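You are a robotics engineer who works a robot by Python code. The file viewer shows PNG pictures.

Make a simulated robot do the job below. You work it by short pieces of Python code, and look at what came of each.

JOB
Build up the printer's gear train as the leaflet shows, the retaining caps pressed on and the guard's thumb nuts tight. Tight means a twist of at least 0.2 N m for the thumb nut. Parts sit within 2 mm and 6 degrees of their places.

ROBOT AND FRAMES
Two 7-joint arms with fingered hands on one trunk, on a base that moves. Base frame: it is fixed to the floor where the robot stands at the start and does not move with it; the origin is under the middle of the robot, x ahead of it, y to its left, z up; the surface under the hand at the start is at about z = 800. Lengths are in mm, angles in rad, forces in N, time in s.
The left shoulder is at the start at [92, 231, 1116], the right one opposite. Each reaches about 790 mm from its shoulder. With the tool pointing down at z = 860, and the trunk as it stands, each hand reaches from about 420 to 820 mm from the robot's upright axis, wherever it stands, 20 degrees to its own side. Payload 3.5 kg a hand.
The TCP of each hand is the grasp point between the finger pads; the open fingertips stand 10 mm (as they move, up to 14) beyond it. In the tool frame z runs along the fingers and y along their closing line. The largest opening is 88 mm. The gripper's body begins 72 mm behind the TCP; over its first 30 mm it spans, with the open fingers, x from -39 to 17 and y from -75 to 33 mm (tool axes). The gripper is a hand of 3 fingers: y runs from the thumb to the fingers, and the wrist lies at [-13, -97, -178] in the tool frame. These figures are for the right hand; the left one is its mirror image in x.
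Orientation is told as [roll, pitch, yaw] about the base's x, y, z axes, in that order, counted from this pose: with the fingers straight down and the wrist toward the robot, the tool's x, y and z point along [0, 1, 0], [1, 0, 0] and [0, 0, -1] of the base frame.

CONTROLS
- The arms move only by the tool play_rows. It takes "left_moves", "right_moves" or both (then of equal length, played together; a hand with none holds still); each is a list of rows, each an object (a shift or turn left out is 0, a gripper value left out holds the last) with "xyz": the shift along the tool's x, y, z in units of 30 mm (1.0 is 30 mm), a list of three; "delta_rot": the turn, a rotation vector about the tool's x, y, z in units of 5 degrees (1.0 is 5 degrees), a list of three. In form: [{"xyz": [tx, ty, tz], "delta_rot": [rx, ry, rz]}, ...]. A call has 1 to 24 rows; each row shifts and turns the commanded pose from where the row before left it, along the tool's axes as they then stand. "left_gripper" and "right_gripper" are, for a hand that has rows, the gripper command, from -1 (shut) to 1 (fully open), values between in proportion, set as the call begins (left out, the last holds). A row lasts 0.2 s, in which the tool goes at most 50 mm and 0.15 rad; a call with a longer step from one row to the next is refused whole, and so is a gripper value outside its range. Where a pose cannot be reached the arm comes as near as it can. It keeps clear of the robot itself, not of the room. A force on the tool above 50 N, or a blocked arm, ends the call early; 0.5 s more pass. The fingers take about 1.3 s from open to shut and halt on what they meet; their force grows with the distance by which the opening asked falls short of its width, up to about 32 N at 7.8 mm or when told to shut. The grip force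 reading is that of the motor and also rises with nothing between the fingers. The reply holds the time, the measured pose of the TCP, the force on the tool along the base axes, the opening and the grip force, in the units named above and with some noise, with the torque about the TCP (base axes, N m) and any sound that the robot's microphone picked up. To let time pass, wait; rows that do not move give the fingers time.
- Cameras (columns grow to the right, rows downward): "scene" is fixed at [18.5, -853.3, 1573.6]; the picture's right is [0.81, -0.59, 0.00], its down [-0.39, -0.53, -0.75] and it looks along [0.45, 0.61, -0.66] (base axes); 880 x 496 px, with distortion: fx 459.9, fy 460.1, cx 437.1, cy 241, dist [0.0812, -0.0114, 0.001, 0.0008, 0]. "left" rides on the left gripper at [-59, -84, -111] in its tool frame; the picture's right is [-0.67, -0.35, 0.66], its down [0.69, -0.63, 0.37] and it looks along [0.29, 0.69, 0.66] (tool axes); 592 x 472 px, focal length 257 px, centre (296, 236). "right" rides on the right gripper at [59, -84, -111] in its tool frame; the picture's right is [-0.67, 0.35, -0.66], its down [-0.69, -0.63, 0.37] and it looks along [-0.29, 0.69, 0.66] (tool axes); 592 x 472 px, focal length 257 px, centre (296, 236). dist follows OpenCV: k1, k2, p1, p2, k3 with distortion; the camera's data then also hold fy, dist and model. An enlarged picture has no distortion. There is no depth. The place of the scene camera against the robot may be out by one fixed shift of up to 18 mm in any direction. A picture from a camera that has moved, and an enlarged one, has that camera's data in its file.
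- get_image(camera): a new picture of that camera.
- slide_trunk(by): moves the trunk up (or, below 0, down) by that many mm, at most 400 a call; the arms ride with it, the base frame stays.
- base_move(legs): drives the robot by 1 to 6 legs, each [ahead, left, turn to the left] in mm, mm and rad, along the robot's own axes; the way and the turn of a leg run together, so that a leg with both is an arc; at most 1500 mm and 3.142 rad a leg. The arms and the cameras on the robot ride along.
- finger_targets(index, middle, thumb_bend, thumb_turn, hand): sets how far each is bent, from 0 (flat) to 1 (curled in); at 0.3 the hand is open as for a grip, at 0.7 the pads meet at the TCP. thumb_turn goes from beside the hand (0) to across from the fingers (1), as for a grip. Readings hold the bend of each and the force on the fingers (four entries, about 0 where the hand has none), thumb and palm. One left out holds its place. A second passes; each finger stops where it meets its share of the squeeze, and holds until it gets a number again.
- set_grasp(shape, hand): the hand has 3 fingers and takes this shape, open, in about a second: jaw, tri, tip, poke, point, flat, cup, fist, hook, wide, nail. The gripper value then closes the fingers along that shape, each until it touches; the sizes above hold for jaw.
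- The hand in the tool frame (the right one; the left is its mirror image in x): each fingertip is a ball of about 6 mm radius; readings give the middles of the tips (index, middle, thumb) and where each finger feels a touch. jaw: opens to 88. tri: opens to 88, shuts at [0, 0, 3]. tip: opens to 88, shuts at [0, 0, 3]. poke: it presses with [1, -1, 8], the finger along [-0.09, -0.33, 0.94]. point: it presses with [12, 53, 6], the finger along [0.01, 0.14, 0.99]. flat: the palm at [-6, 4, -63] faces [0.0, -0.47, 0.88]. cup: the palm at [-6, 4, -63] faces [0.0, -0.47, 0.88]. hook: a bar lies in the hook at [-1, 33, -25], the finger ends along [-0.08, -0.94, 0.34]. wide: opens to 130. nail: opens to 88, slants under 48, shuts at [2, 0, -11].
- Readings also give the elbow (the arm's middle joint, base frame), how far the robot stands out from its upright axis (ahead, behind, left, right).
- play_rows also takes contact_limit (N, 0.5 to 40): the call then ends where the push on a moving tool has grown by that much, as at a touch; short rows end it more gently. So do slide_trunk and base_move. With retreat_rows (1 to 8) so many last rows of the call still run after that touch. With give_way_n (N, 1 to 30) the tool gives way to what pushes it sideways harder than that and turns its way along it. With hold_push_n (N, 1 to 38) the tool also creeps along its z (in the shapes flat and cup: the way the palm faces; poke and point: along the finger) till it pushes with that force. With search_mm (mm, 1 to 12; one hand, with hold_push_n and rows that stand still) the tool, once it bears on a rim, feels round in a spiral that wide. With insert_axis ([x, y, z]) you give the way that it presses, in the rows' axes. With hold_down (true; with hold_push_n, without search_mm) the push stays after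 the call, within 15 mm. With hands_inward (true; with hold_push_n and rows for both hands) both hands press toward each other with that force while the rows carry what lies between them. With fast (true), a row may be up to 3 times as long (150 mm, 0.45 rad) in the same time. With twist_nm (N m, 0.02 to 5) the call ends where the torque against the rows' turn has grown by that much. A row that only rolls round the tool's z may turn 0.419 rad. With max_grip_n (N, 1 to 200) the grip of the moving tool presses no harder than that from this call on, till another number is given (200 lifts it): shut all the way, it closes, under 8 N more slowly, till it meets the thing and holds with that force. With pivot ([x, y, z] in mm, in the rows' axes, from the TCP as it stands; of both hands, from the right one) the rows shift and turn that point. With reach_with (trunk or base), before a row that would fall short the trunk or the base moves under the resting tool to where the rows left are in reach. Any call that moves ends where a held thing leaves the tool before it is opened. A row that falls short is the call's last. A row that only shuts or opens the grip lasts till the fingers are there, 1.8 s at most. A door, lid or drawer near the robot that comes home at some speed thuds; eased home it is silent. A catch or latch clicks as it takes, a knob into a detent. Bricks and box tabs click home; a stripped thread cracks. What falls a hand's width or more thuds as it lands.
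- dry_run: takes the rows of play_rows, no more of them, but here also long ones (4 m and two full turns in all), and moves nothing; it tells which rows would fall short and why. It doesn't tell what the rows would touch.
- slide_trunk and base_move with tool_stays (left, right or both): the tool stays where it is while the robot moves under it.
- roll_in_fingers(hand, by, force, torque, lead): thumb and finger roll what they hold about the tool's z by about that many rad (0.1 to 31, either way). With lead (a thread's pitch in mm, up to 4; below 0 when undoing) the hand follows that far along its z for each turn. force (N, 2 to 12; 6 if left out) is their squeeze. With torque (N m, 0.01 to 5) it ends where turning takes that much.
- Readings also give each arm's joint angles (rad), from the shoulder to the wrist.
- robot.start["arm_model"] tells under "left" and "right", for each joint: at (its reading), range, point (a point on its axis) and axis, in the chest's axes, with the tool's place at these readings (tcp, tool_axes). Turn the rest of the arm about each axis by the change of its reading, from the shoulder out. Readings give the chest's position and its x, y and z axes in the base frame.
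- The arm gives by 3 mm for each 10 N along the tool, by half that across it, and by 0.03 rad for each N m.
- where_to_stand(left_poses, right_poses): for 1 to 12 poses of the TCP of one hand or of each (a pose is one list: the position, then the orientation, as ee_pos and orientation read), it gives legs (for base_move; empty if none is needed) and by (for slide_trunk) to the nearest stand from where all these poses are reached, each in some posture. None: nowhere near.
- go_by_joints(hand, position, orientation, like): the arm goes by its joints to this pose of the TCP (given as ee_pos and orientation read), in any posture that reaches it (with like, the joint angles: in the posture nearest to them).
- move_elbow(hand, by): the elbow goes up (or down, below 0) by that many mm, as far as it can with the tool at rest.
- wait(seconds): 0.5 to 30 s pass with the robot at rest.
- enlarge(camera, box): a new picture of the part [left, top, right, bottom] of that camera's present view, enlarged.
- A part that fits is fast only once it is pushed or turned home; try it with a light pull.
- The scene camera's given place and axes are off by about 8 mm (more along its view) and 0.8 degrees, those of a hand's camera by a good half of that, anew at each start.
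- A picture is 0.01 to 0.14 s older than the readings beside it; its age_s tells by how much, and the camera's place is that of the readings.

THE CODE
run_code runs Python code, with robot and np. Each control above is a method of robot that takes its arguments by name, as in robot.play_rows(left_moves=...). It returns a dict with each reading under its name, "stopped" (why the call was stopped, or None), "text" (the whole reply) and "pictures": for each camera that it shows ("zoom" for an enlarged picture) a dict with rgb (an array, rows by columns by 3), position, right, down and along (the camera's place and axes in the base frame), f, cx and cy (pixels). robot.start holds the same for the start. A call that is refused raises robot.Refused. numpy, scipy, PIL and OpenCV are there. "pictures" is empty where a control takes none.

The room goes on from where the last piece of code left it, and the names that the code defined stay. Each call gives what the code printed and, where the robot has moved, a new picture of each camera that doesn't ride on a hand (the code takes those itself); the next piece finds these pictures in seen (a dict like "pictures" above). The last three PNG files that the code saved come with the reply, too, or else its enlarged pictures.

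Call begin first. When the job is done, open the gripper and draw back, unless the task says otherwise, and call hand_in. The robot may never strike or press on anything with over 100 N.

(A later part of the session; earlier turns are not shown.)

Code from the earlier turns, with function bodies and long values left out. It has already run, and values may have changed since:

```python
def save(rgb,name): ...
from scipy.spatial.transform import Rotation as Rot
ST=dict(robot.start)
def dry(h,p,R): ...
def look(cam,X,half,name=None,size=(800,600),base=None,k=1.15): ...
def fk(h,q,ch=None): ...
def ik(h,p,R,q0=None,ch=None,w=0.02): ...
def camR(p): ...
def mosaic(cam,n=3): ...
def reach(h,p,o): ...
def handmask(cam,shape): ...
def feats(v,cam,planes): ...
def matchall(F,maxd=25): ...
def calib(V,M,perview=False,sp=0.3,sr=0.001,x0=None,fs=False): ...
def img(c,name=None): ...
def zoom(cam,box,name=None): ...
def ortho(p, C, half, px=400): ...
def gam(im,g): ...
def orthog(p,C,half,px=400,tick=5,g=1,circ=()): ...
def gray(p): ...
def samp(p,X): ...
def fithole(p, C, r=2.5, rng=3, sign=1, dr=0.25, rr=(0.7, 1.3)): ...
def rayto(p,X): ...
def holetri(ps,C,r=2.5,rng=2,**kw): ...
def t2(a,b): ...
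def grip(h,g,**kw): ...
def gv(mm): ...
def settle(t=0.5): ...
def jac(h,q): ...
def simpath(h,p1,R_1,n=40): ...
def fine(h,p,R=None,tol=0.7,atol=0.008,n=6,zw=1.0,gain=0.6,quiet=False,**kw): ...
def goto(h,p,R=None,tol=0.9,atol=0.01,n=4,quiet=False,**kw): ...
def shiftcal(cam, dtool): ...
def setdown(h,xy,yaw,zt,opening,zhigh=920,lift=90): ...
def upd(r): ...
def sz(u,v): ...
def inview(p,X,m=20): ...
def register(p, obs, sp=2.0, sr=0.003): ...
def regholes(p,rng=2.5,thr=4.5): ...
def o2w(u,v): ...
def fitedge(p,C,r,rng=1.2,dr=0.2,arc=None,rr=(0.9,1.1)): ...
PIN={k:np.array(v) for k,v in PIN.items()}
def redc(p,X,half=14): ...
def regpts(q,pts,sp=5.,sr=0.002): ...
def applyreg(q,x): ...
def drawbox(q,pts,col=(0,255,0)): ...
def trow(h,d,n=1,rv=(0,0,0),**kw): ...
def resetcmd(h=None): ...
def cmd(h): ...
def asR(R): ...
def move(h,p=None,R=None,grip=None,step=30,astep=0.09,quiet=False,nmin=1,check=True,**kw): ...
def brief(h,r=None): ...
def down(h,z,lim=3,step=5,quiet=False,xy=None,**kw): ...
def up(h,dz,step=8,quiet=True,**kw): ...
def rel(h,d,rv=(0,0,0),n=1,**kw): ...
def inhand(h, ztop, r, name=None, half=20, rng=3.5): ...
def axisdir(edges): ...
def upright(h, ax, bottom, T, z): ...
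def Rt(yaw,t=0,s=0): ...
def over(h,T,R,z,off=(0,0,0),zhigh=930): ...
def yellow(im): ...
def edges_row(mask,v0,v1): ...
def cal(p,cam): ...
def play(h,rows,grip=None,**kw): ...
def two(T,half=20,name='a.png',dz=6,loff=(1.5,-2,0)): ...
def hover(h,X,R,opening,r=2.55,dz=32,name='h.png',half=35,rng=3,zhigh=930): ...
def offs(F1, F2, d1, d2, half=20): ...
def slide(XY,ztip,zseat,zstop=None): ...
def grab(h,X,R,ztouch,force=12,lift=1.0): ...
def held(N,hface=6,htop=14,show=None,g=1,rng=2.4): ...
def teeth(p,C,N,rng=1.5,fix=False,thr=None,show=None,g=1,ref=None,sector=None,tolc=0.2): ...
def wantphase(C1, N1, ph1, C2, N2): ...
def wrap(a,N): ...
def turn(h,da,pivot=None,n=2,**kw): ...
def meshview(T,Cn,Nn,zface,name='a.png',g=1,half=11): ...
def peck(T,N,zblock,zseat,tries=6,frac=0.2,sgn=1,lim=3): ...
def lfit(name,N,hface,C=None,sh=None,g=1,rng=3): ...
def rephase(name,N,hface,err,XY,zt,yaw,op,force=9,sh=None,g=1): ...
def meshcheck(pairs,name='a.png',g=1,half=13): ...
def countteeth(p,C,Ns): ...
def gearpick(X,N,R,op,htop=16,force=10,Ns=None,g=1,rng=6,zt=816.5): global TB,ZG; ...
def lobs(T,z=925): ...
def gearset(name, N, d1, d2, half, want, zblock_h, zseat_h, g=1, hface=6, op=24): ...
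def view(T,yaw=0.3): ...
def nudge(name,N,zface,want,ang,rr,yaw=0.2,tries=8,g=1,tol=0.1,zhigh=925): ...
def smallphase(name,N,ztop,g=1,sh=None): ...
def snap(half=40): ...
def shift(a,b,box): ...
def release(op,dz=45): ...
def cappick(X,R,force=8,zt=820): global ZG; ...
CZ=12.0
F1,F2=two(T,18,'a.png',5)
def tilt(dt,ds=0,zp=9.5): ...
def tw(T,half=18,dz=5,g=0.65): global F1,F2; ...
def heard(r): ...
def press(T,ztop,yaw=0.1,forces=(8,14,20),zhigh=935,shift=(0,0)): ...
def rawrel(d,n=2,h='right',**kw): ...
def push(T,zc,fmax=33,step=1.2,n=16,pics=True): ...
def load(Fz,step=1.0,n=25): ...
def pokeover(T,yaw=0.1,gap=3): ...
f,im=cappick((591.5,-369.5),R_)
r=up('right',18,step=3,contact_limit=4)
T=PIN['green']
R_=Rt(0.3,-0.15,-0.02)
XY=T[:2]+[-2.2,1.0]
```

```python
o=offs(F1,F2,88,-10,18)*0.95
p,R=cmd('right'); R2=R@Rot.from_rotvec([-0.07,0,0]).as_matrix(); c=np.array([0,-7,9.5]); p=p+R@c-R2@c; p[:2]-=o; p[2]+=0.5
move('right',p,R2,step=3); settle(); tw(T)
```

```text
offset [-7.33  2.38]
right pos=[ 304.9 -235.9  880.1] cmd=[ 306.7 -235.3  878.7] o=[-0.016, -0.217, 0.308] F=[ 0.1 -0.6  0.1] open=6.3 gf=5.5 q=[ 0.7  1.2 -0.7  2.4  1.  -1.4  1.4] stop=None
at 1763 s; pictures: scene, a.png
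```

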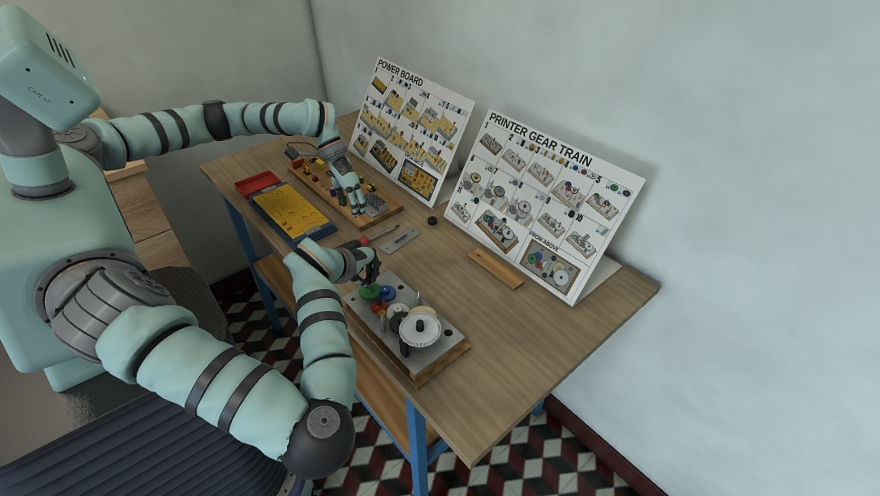

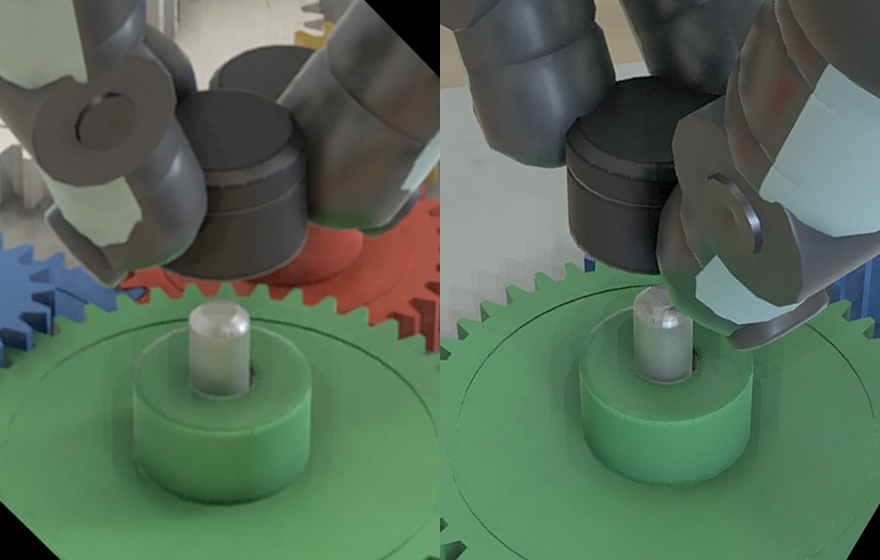

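```python
XY=cmd('right')[0][:2]+[0,-0.15]
r=down('right',T[2]+3,lim=4,step=0.7,xy=XY); tw(T,18,0)
```

```text
right pos=[ 305.  -236.4  864.3] cmd=[ 306.7 -235.4  864.3] o=[-0.016, -0.217, 0.308] F=[1.2 0.  0.1] open=4.6 gf=7.9 q=[ 0.7  1.2 -0.7  2.4  0.9 -1.4  1.4] stop=stopped in row 24 (right hand): the force on the tool changed by as much as
at 1769 s; pictures: scene, a.png
```

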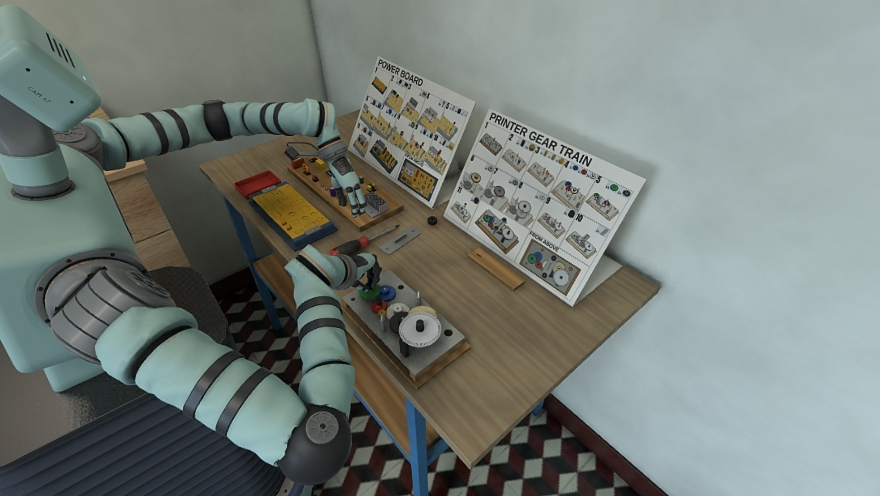

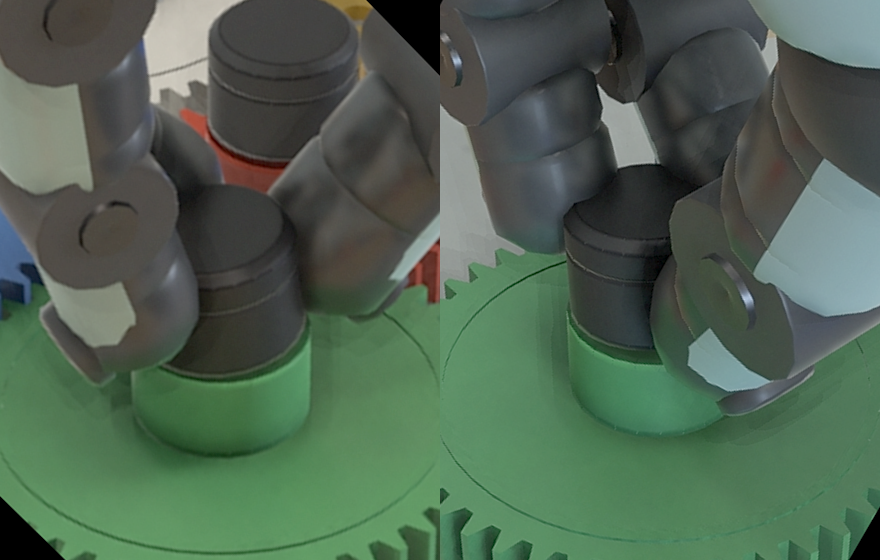

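```python
release(34,dz=30)
up('right',920-cmd('right')[0][2],step=10)
upd(robot.set_grasp(shape='poke',hand='right'))
pokeover(T)
```

```text
right pos=[ 298.  -237.3  876. ] cmd=[ 300.1 -237.8  875.8] o=[0.003, -0.001, 0.106] F=[-0.6 -0.5  0.8] open=0.0 gf=0.0 q=[ 0.9  1.2 -0.8  2.4  1.3 -1.8  1.7] stop=None
at 1781 s; pictures: scene, a.png
```

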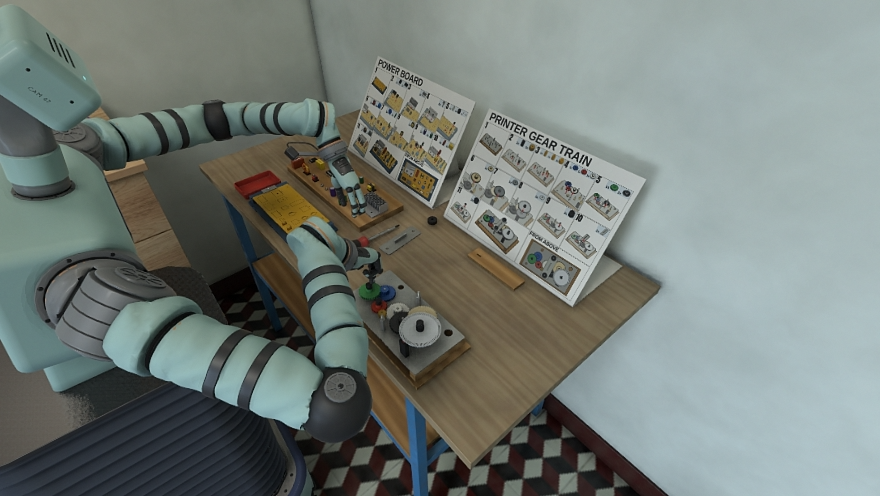

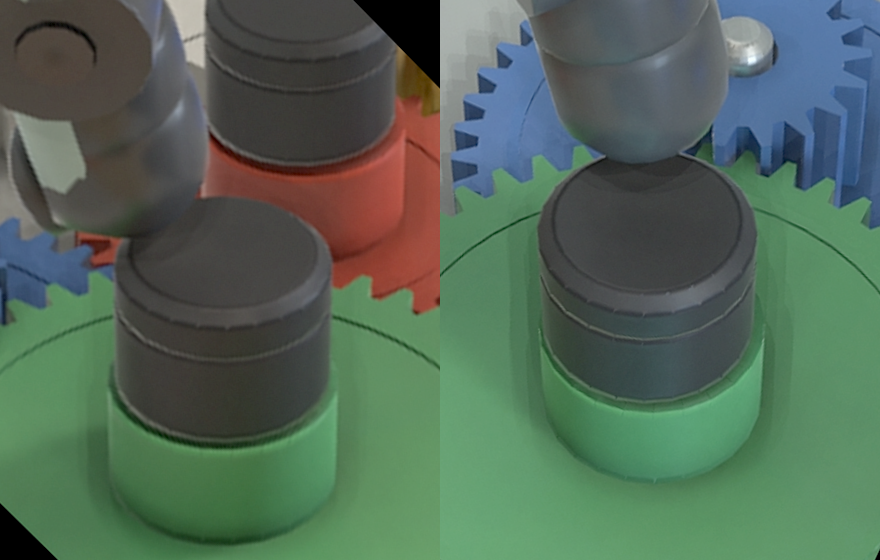

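```python
print(ST['right_fingertips'],ST['right_bend'],ST['right_shape'],ST.get('right_finger forces'),ST.get('right_touch'))
upd(robot.wait(seconds=1)); print(ST['right_fingertips'],ST['right_bend'])
q=look('left',T+[10,0,45],60,'b.png')
```

```text
[[-0.1, 12.0, 5.0], [-7.4, -3.5, -38.8], [26.8, 33.3, -24.5]] [0.6, 0.93, 0.0, 0.11] poke [0.1, 0.0, 0.0, 0.0, 0.0, 0.1] None
[[-0.1, 12.0, 5.0], [-7.4, -3.5, -38.8], [27.4, 34.1, -25.4]] [0.6, 0.93, 0.0, 0.08]
at 1782 s; pictures: scene, b.png
```

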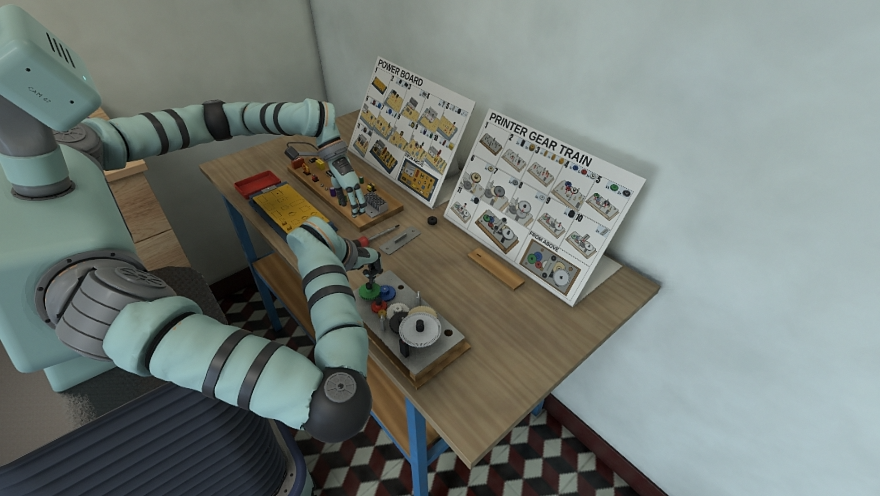

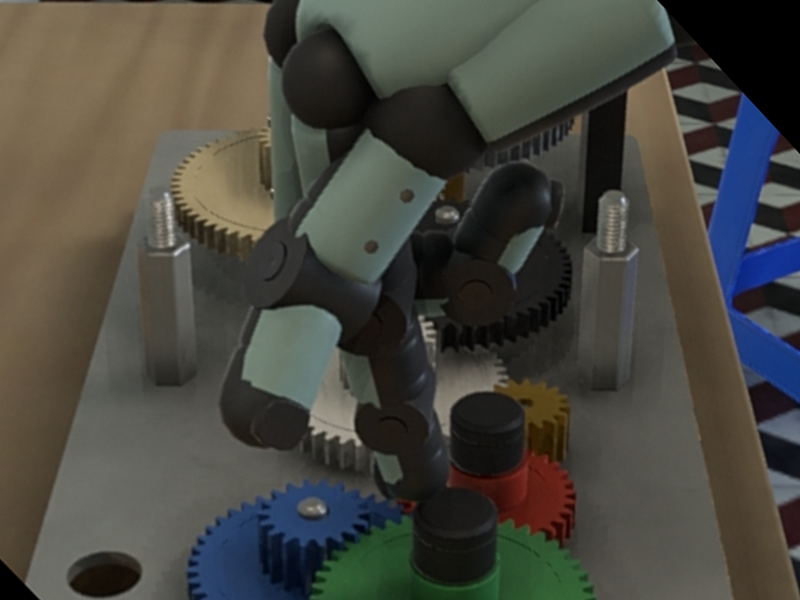

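```python
up('right',925-cmd('right')[0][2],step=10)
r=robot.set_grasp(shape='tri',hand='right'); upd(r); print(ST['right_fingertips'],ST['right_bend'])
grip('right',gv(17)); settle(); print(ST['right_fingertips'],ST['right_bend'])
r=robot.set_grasp(shape='poke',hand='right'); upd(r); print(ST['right_fingertips'],ST['right_bend'])
upd(robot.wait(seconds=1)); print(ST['right_fingertips'],ST['right_bend']); print(r['text'])
```

```text
[[1.6, 47.6, 1.6], [-8.3, 44.1, 3.6], [26.0, 36.6, -28.7]] [0.31, 0.35, 0.0, 0.0]
[[0.9, 37.7, 2.5], [-7.3, 14.7, 3.9], [9.9, 37.5, -30.5]] [0.42, 0.62, 1.0, 0.0]
[[2.0, 3.2, 4.3], [-7.8, -2.4, -33.5], [8.9, 1.0, -32.8]] [0.69, 0.89, 1.0, 0.93]
[[2.2, -1.4, 1.8], [-8.0, -3.0, -40.6], [5.7, -3.1, -34.1]] [0.71, 0.93, 1.0, 1.0]
time: 1788.0
left_ee_pos: [364.7, -64.9, 934.7]
left_orientation: [-0.002, 0.001, -1.454]
left_wrist_force: [0.1, -0.5, 0.1]
left_moment: [0.01, 0.0, -0.01]
left_opening: 36.5
left_grasp_force: 0.1
left_shape: tri
left_bend: [0.53, 0.53, 0.53, 1.0]
left_finger forces: [0.1, 0.0, 0.0, 0.0, 0.1, 0.1]
left_fingertips: [[-7.1, 24.0, 3.2], [7.2, 24.1, 2.7], [0.6, -25.7, 1.6]]
left_joint angles: [1.433, 0.67, -0.939, 1.573, 1.979, -1.4, 0.051]
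left_elbow: [213.8, 274.8, 1058.4]
right_ee_pos: [299.0, -237.6, 925.5]
right_orientation: [0.003, -0.002, 0.106]
right_wrist_force: [0.1, -0.1, 0.2]
right_moment: [0.04, -0.01, 0.02]
right_opening: 0.0
right_grasp_force: 0.2
right_shape: poke
right_bend: [0.69, 0.89, 1.0, 0.93]
right_finger forces: [0.0, 0.0, 0.1, 0.1, 0.0, 0.0]
right_fingertips: [[2.0, 3.2, 4.3], [-7.8, -2.4, -33.5], [8.9, 1.0, -32.8]]
right_joint angles: [1.049, 1.211, -0.73, 2.377, 1.482, -1.822, 1.772]
right_elbow: [105.1, -527.9, 1059.0]
trunk travel left (down, up): [-183.0, 271.0]
robot x, y, heading: [-161.2, -50.4, -0.003]
stands out: [578.0, 265.0, 395.0, 546.0]
chest position: [-127.1, -51.6, 1103.2]
chest axes: [[0.9804, 0.0005, -0.1968], [-0.0003, 1.0, 0.0007], [0.1968, -0.0006, 0.9804]]
at 1789 s; pictures: scene
```

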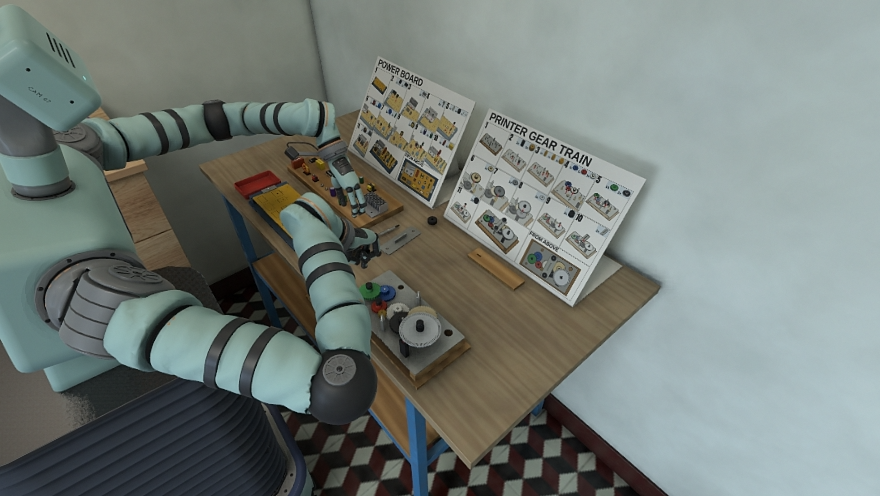

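```python
pokeover(T); print(ST['right_fingertips'],ST['right_bend'])
```

```text
right pos=[ 297.6 -236.8  877.1] cmd=[ 300.1 -237.8  875.8] o=[0.001, -0.001, 0.106] F=[0.5 0.8 1.1] open=0.0 gf=0.1 q=[ 0.9  1.2 -0.8  2.4  1.3 -1.7  1.7] stop=None
[[2.2, -1.4, 1.8], [-8.0, -3.0, -40.6], [5.7, -3.1, -34.1]] [0.71, 0.93, 1.0, 1.0]
at 1793 s; pictures: scene, a.png
```

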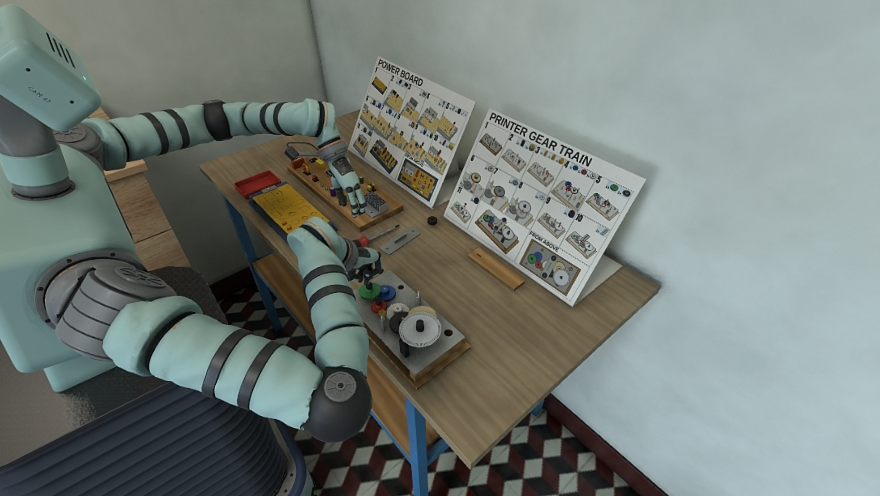

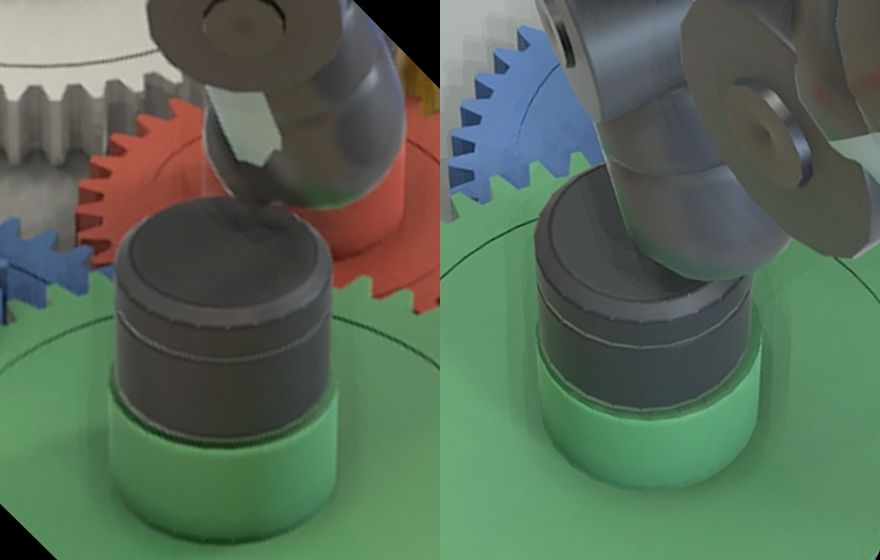

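```python
o=offs(F1,F2,40,13,14); rawrel([-o[0],-o[1],0]); settle()
tot=load(11.5); tw(T,14,0)
```

```text
offset [-2.56  0.21]
load 6.0 [ 300.7 -238.5  873.8] [-0.9 -0.4 10.4] ['heard: snap'] [[4.4, 3.2, 8.5], None, None] None
at 1802 s; pictures: scene, a.png
```

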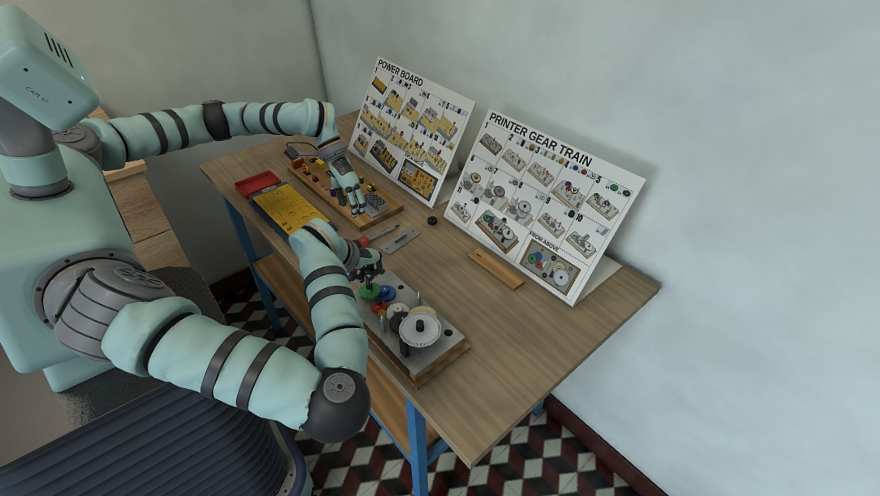

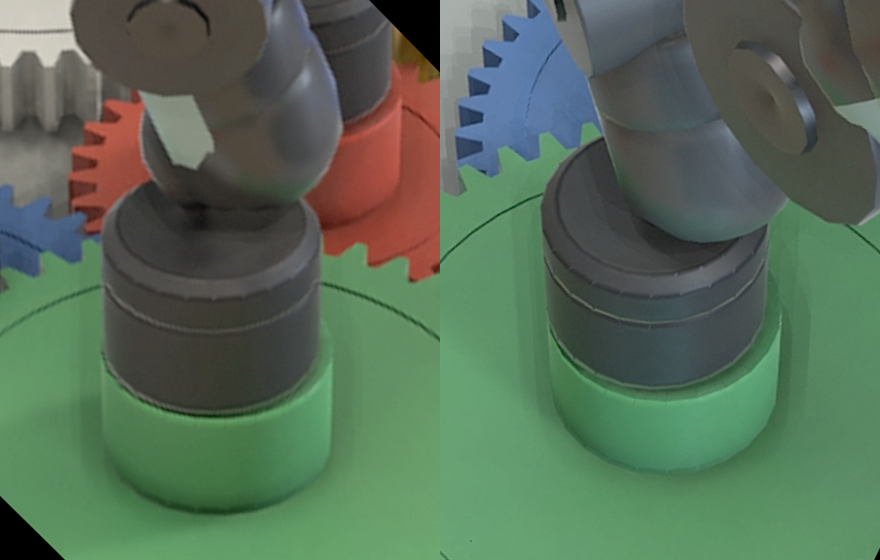

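```python
rawrel([0,0,8],n=4); rawrel([0,0,16],n=3); settle(); resetcmd()
up('right',940-cmd('right')[0][2],step=10)
move('right',[385,-345,975],Rt(0.3,0),quiet=True); settle()
upd(robot.set_grasp(shape='tri',hand='right')); upd(robot.wait(seconds=0.5)); print(ST['right_fingertips'],ST['right_bend'])
q=look('right',np.array([322,-315,850.]),120,None)
save(gam(ortho(q['raw'],np.array([322,-315,845.]),130,1000),0.8),'a.png')
z=zoom('scene',[515,195,625,300]); save(z['rgb'],'b.png')
```

```text
[[6.5, 46.5, 3.4], [-7.0, 50.4, 2.6], [0.6, -49.8, 0.6]] [0.32, 0.3, 0.35, 0.97]
at 1812 s; pictures: scene, a.png, b.png
```

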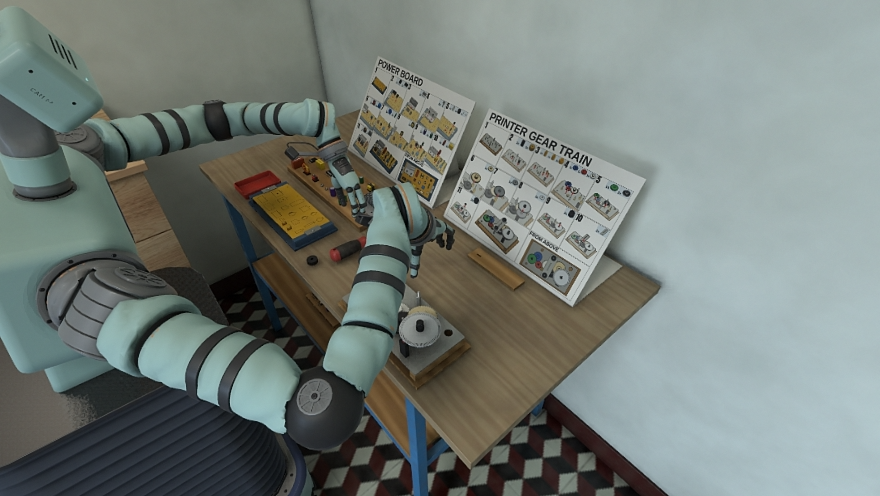

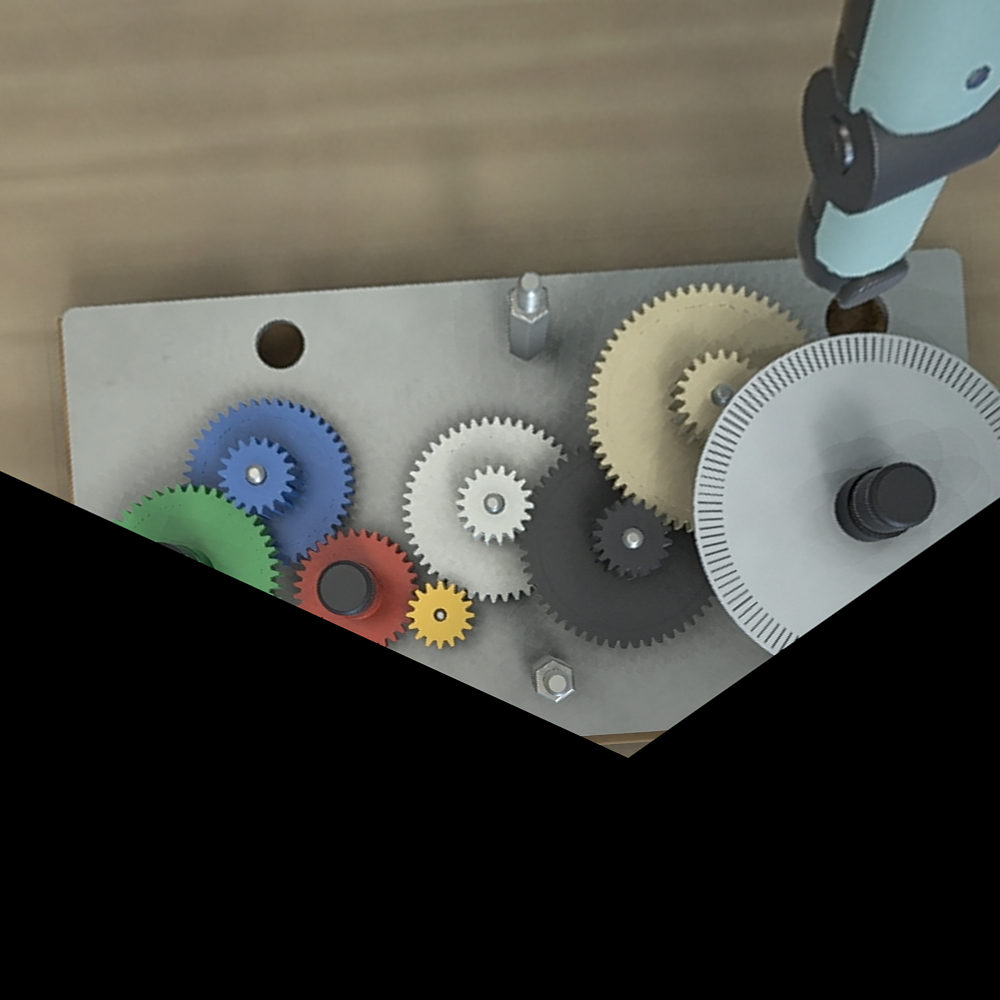

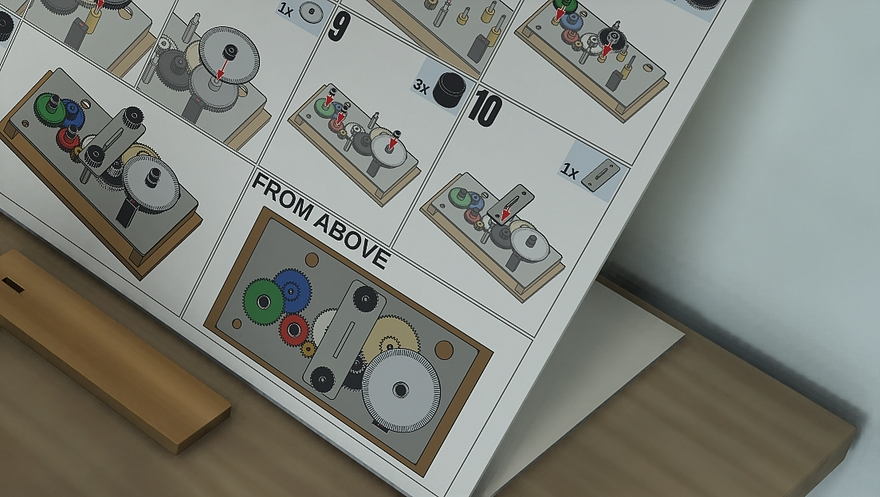

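```python
print(PIN['sN'],PIN['sF'])
VS=[]
for P_ in ([385,-345,935],[335,-345,935],[430,-310,935]):
    move('right',P_,Rt(0.3,0),quiet=True); settle()
    VS.append([look('right',PIN[k]-[0,0,3],12,size=(300,300),k=1.6) for k in('sN','sF')])
VS.append([look('left',PIN[k]-[0,0,3],12,size=(300,300),k=1.6) for k in('sN','sF')])
save(np.vstack([np.hstack([v[i]['rgb'] for v in VS]) for i in(0,1)]),'a.png')
for P_ in ([474,-96,930],[474,-96,815],[322,-326,930],[322,-326,876]):
    for yw in (1.5,1.65):
        L,q6,mg,qe=simpath('right',np.array(P_,float),Rt(yw,-0.03)); print(P_,yw,round(q6,2),mg.round(2),dry('right',P_,Rt(yw,-0.03))['text'].split('\n')[0][:70])
```

```text
[ 276.  -329.3  871. ] [ 368.9 -322.9  871. ]
Traceback (most recent call last):
  File "code193", line 5, in <module>
    VS.append([look('right',PIN[k]-[0,0,3],12,size=(300,300),k=1.6) for k in('sN','sF')])
               ~~~~^^^^^^^^^^^^^^^^^^^^^^^^^^^^^^^^^^^^^^^^^^^^^^^^
  File "code14", line 20, in look
    z=zoom(cam,np.round(box))
  File "code21", line 14, in zoom
    r=robot.enlarge(camera=cam,box=[int(b) for b in box]); p=cal(r['pictures']['zoom'],cam)
Refused: 593 is not a number from 0 to 472
at 1823 s; pictures: scene, 2889_zoom.png, 2894_zoom.png, 2896_zoom.png
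```

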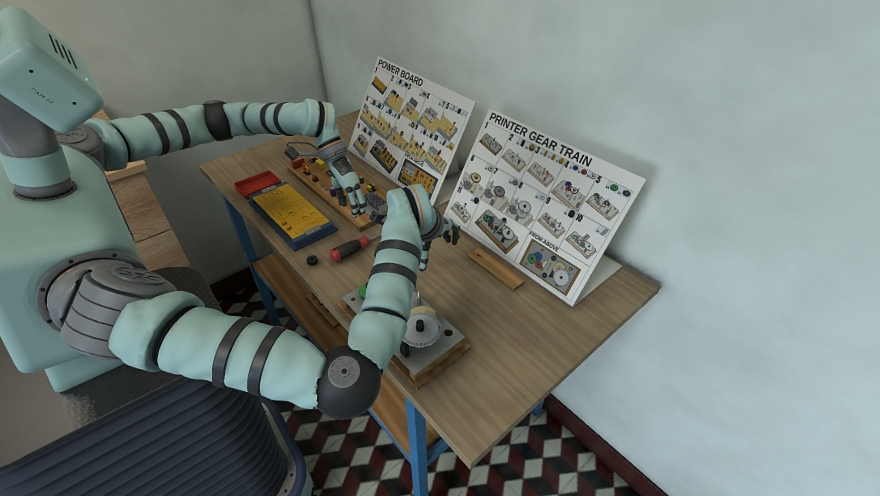

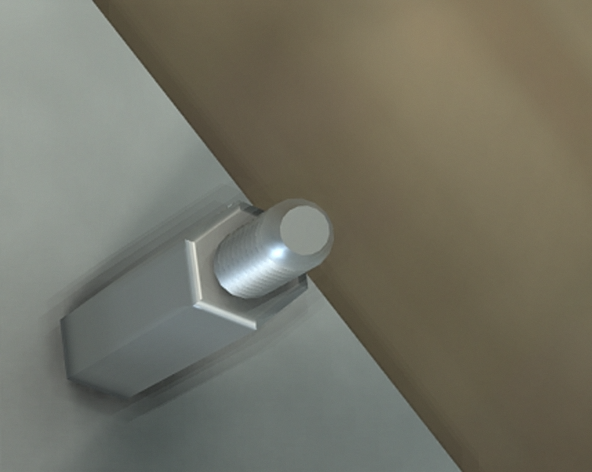

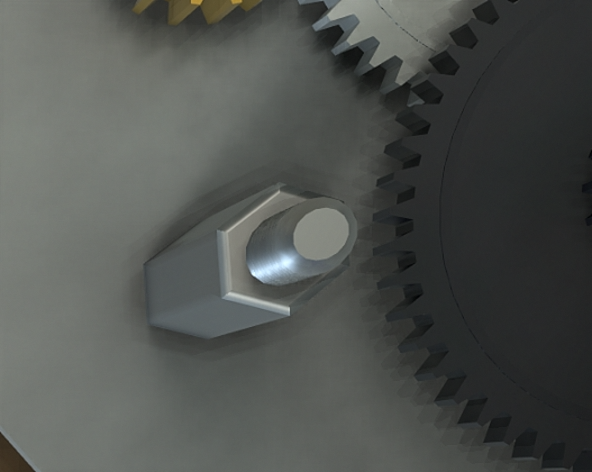

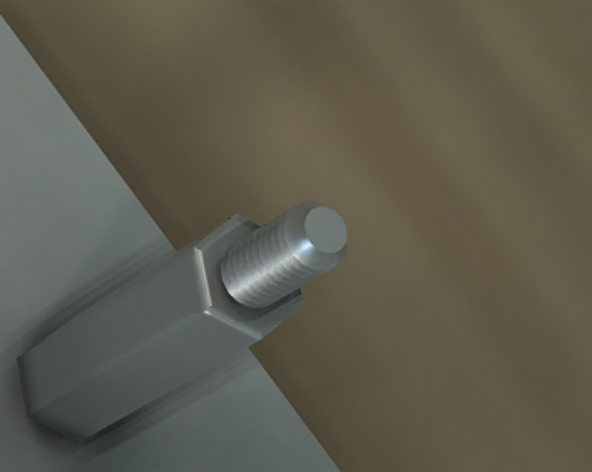

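```python
V3=look('right',PIN['sF']-[0,0,3],12,size=(300,300),k=1.6)
VL=[look('left',PIN[k]-[0,0,3],12,size=(300,300),k=1.6) for k in('sN','sF')]
ims=[[orthog(v['raw'],PIN['sN'],10,300) for v in (VS[0][0],VS[1][0],VL[0],VL[0])],[orthog(v['raw'],PIN['sF'],10,300) for v in (VS[0][1],VS[1][1],VL[1],V3)]]
save(np.vstack([np.hstack(r_) for r_ in ims]),'a.png')
for v in (VS[0][0],VS[1][0],VL[0],V3): print(v['position'])
for P_ in ([474,-96,930],[474,-96,815],[322,-326,930],[322,-326,876]):
    for yw in (1.5,1.65):
        L,q6,mg,qe=simpath('right',np.array(P_,float),Rt(yw,-0.03)); print(P_,yw,round(q6,2),mg.round(2),dry('right',P_,Rt(yw,-0.03))['text'].split('\n')[0][:70])
```

```text
[ 288.84 -319.38 1040.38]
[ 238.8  -318.77 1039.78]
[ 291.02   12.18 1045.56]
[ 333.91 -283.82 1040.68]
[474, -96, 930] 1.5 1.48 [1.54 0.88 1.96 0.73 0.82 1.14 2.1 ] every row is in reach
[474, -96, 930] 1.65 1.48 [1.49 0.83 1.97 0.73 0.72 1.03 2.1 ] every row is in reach
[474, -96, 815] 1.5 1.39 [1.69 0.79 1.93 0.73 0.96 1.34 2.1 ] every row is in reach
[474, -96, 815] 1.65 1.41 [1.62 0.74 1.94 0.64 0.87 1.22 2.1 ] every row is in reach
[322, -326, 930] 1.5 1.42 [1.93 1.35 2.   0.7  0.41 1.12 2.1 ] every row is in reach
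[322, -326, 930] 1.65 1.42 [1.93 1.37 2.   0.71 0.31 0.99 2.1 ] every row is in reach
[322, -326, 876] 1.5 1.38 [1.87 1.38 2.   0.7  0.53 1.2  2.1 ] every row is in reach
[322, -326, 876] 1.65 1.39 [1.92 1.39 2.   0.71 0.43 1.07 2.1 ] every row is in reach
at 1830 s; pictures: scene, a.png
```

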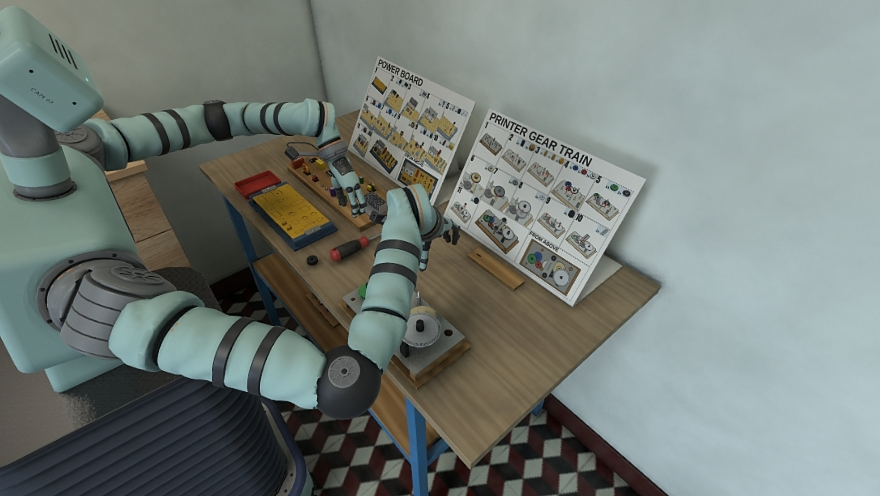

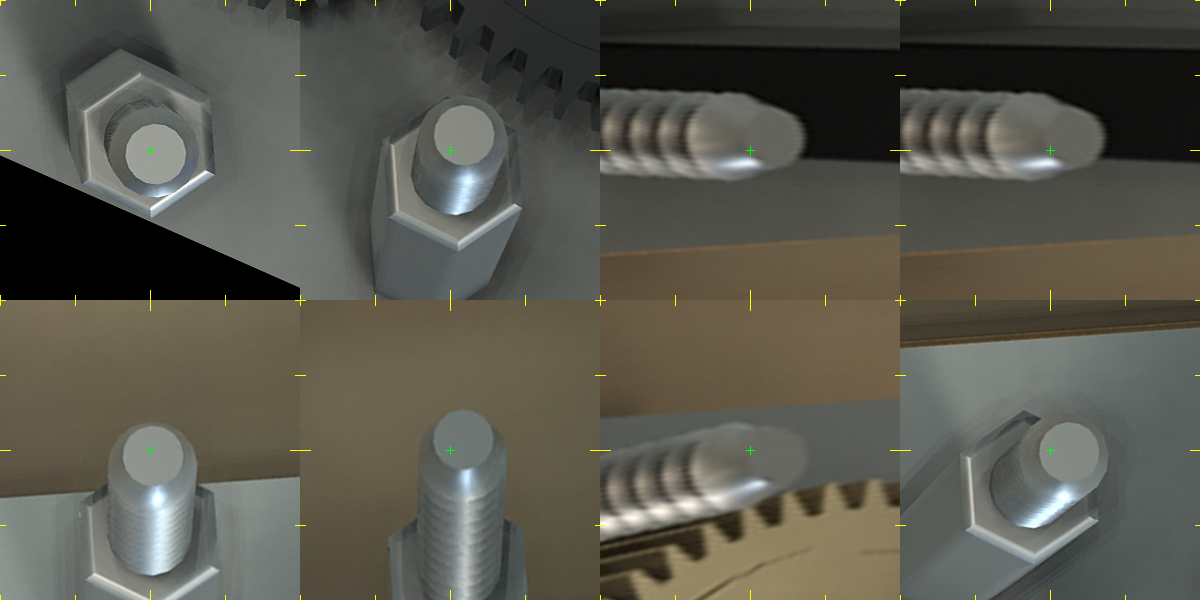

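```python
PIN['sN']=np.array([276.4,-329.9,871.]); PIN['sF']=np.array([368.9,-323.6,871.])
up('left',60,step=15)
move('left',[330,110,1000],[0,0,-1.0],quiet=True)
grip('right',gv(24))
move('right',[440,-230,945],Rt(1.5,0),quiet=True)
move('right',[490,-95,930],Rt(1.5,0),quiet=True)
down('right',885,lim=2,step=6); settle()
G1=look('right',np.array([474,-96,802.]),70)
save(orthog(G1['raw'],np.array([474,-96,801.3]),70,1000),'a.png'); save(G1['rgb'],'b.png'); print(G1['position'])
```

```text
right pos=[490.1 -98.2 885.4] cmd=[489.9 -95.5 885.1] o=[0.002, 0.004, 1.503] F=[0.3 0.1 0.2] open=25.6 gf=0.0 q=[ 1.4  0.4 -0.6  0.7  2.  -1.7 -0.6] stop=None
[ 431.19 -175.61  990.71]
at 1848 s; pictures: scene, a.png, b.png
```

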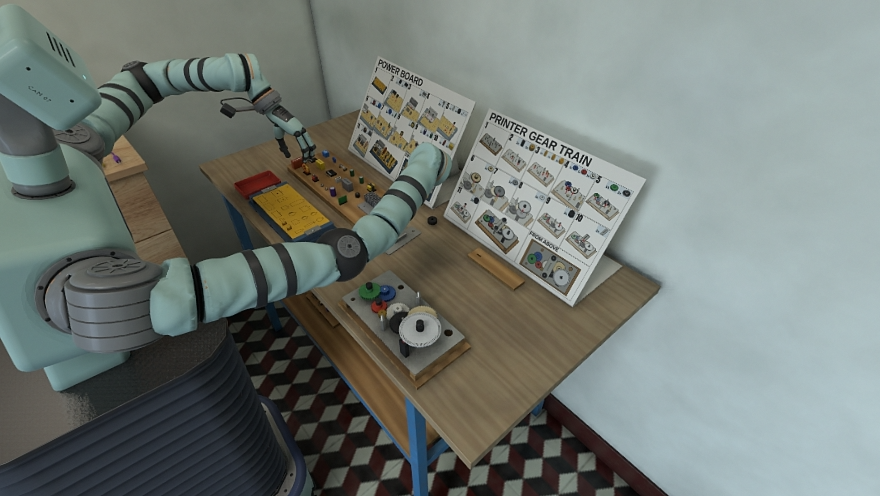

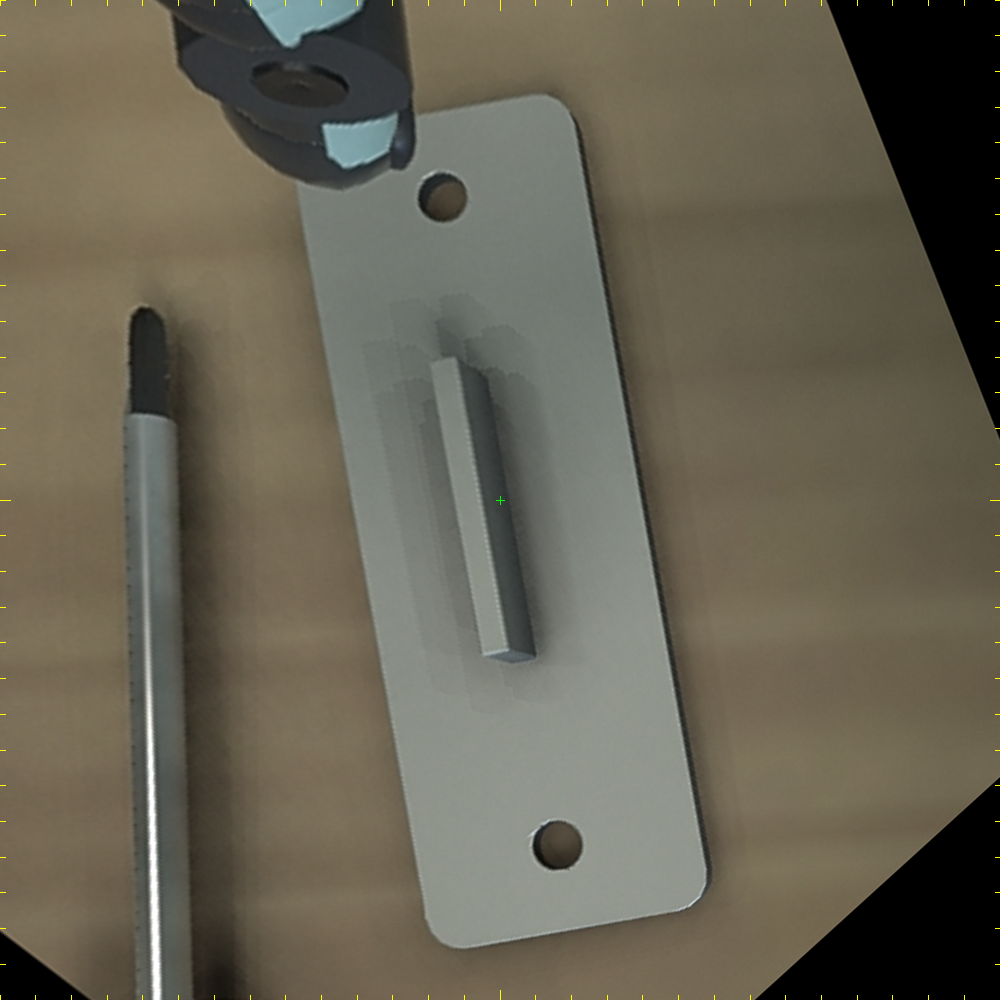

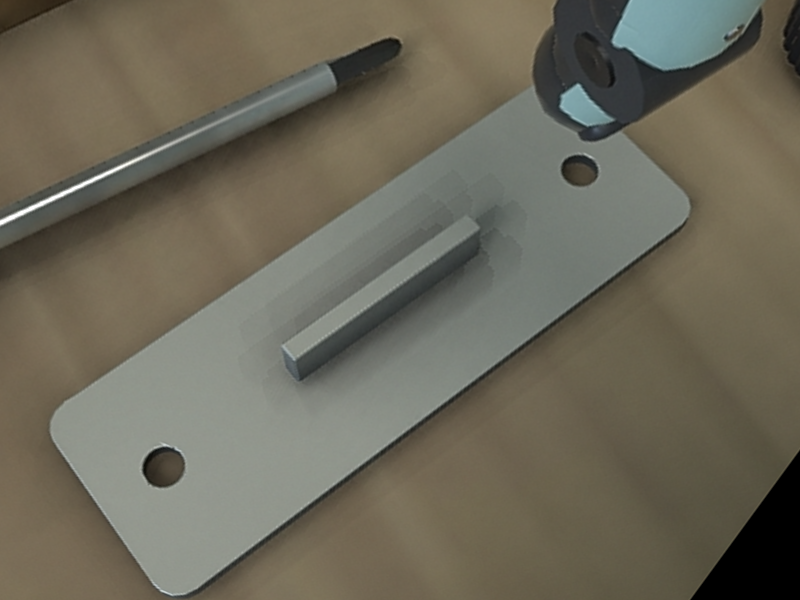

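```python
R_=Rt(np.pi/2+0.1757,-0.02)
print(dry('right',[471,-96,813],R_)['text'].split('\n')[0])
grip('right',gv(18))
move('right',[478,-99,885],R_,quiet=True)
r=down('right',848,lim=2,step=5,xy=np.array([480,-98.])); settle()
G2=look('right',np.array([471,-96,802.]),66)
hN=fithole(G2['raw'],[425.7,-104,801.3],3.5,3,rr=(0.92,1.08)); hF=fithole(G2['raw'],[516.4,-88,801.3],3.5,3,rr=(0.92,1.08)); print(hN,hF)
save(orthog(G2['raw'],np.array([471,-96,801.3]),62,900),'a.png')
```

```text
every row is in reach
right pos=[481.  -96.  848.4] cmd=[480.1 -97.8 848.1] o=[0.004, -0.019, 1.745] F=[ 0.2 -0.1  1.3] open=18.5 gf=0.1 q=[ 1.6  0.2 -0.6  0.3  2.  -1.8 -1. ] stop=None
(array([ 423.75, -105.55,  801.3 ]), np.float64(3.48), np.float32(7.406589)) (array([514.8 , -89.15, 801.3 ]), np.float64(3.68), np.float32(3.6670923))
at 1853 s; pictures: scene, a.png
```

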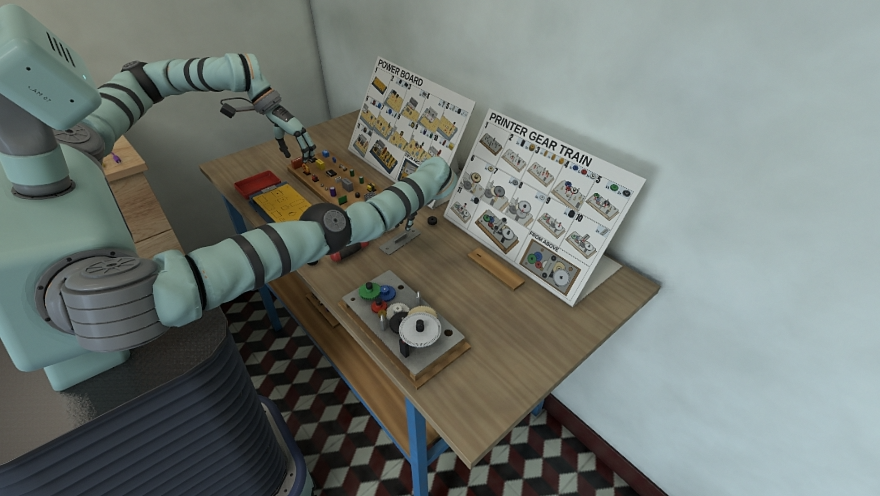

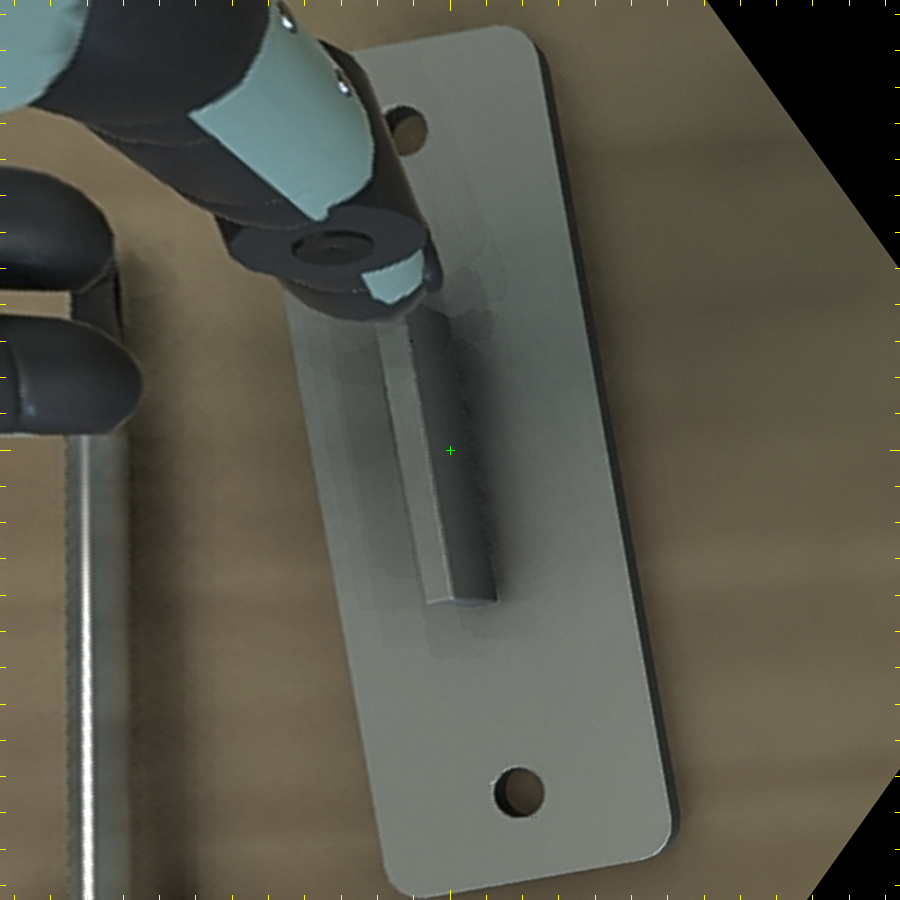

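```python
grab('right',np.array([469.8,-97.0,805]),R_,813.5,force=9,lift=0.2); ZG=cmd('right')[0][2]
def snap2(half=62):
    p=cmd('right')[0]; return look('right',p+[0,0,-12],half,size=(660,500))['rgb']
ims=[snap2()]
up('right',8,step=2); settle(); upd(robot.wait(seconds=2)); ims.append(snap2()); print(ST['right_fingertips'],ST.get('right_touch')); brief('right')
save(np.hstack(ims),'a.png')
q=look('scene',cmd('right')[0]+[0,0,-12],70,'b.png')
```

```text
touch 813.000698686788 [None, None, [4.0, -18.0, 10.2]]
right pos=[470.  -97.2 812.7] cmd=[469.8 -97.  813.2] o=[0.002, -0.02, 1.746] F=[-0.1 -0.8  1.5] open=1.2 gf=8.5 q=[ 1.4  0.3 -0.6  0.5  2.  -1.7 -0.9] stop=None
[[6.8, 6.1, 3.8], [-7.4, 6.8, 2.0], [-0.5, -5.5, 1.0]] [[6.4, 2.7, 4.0], [-6.4, 1.7, 2.1], [1.5, -2.2, 4.0]]
[[6.8, 6.1, 3.8], [-7.4, 6.8, 2.0], [-0.5, -5.5, 1.0]] [[7.2, 3.1, 3.8], [-6.9, 3.6, 2.9], [0.1, -2.2, 3.4]]
right pos=[469.7 -97.5 821.1] cmd=[469.8 -97.  821.2] o=[0.002, -0.02, 1.746] F=[-0.2  0.5 -1. ] open=1.2 gf=9.5 q=[ 1.4  0.3 -0.6  0.5  2.  -1.8 -0.9] stop=None
at 1865 s; pictures: scene, a.png, b.png
```

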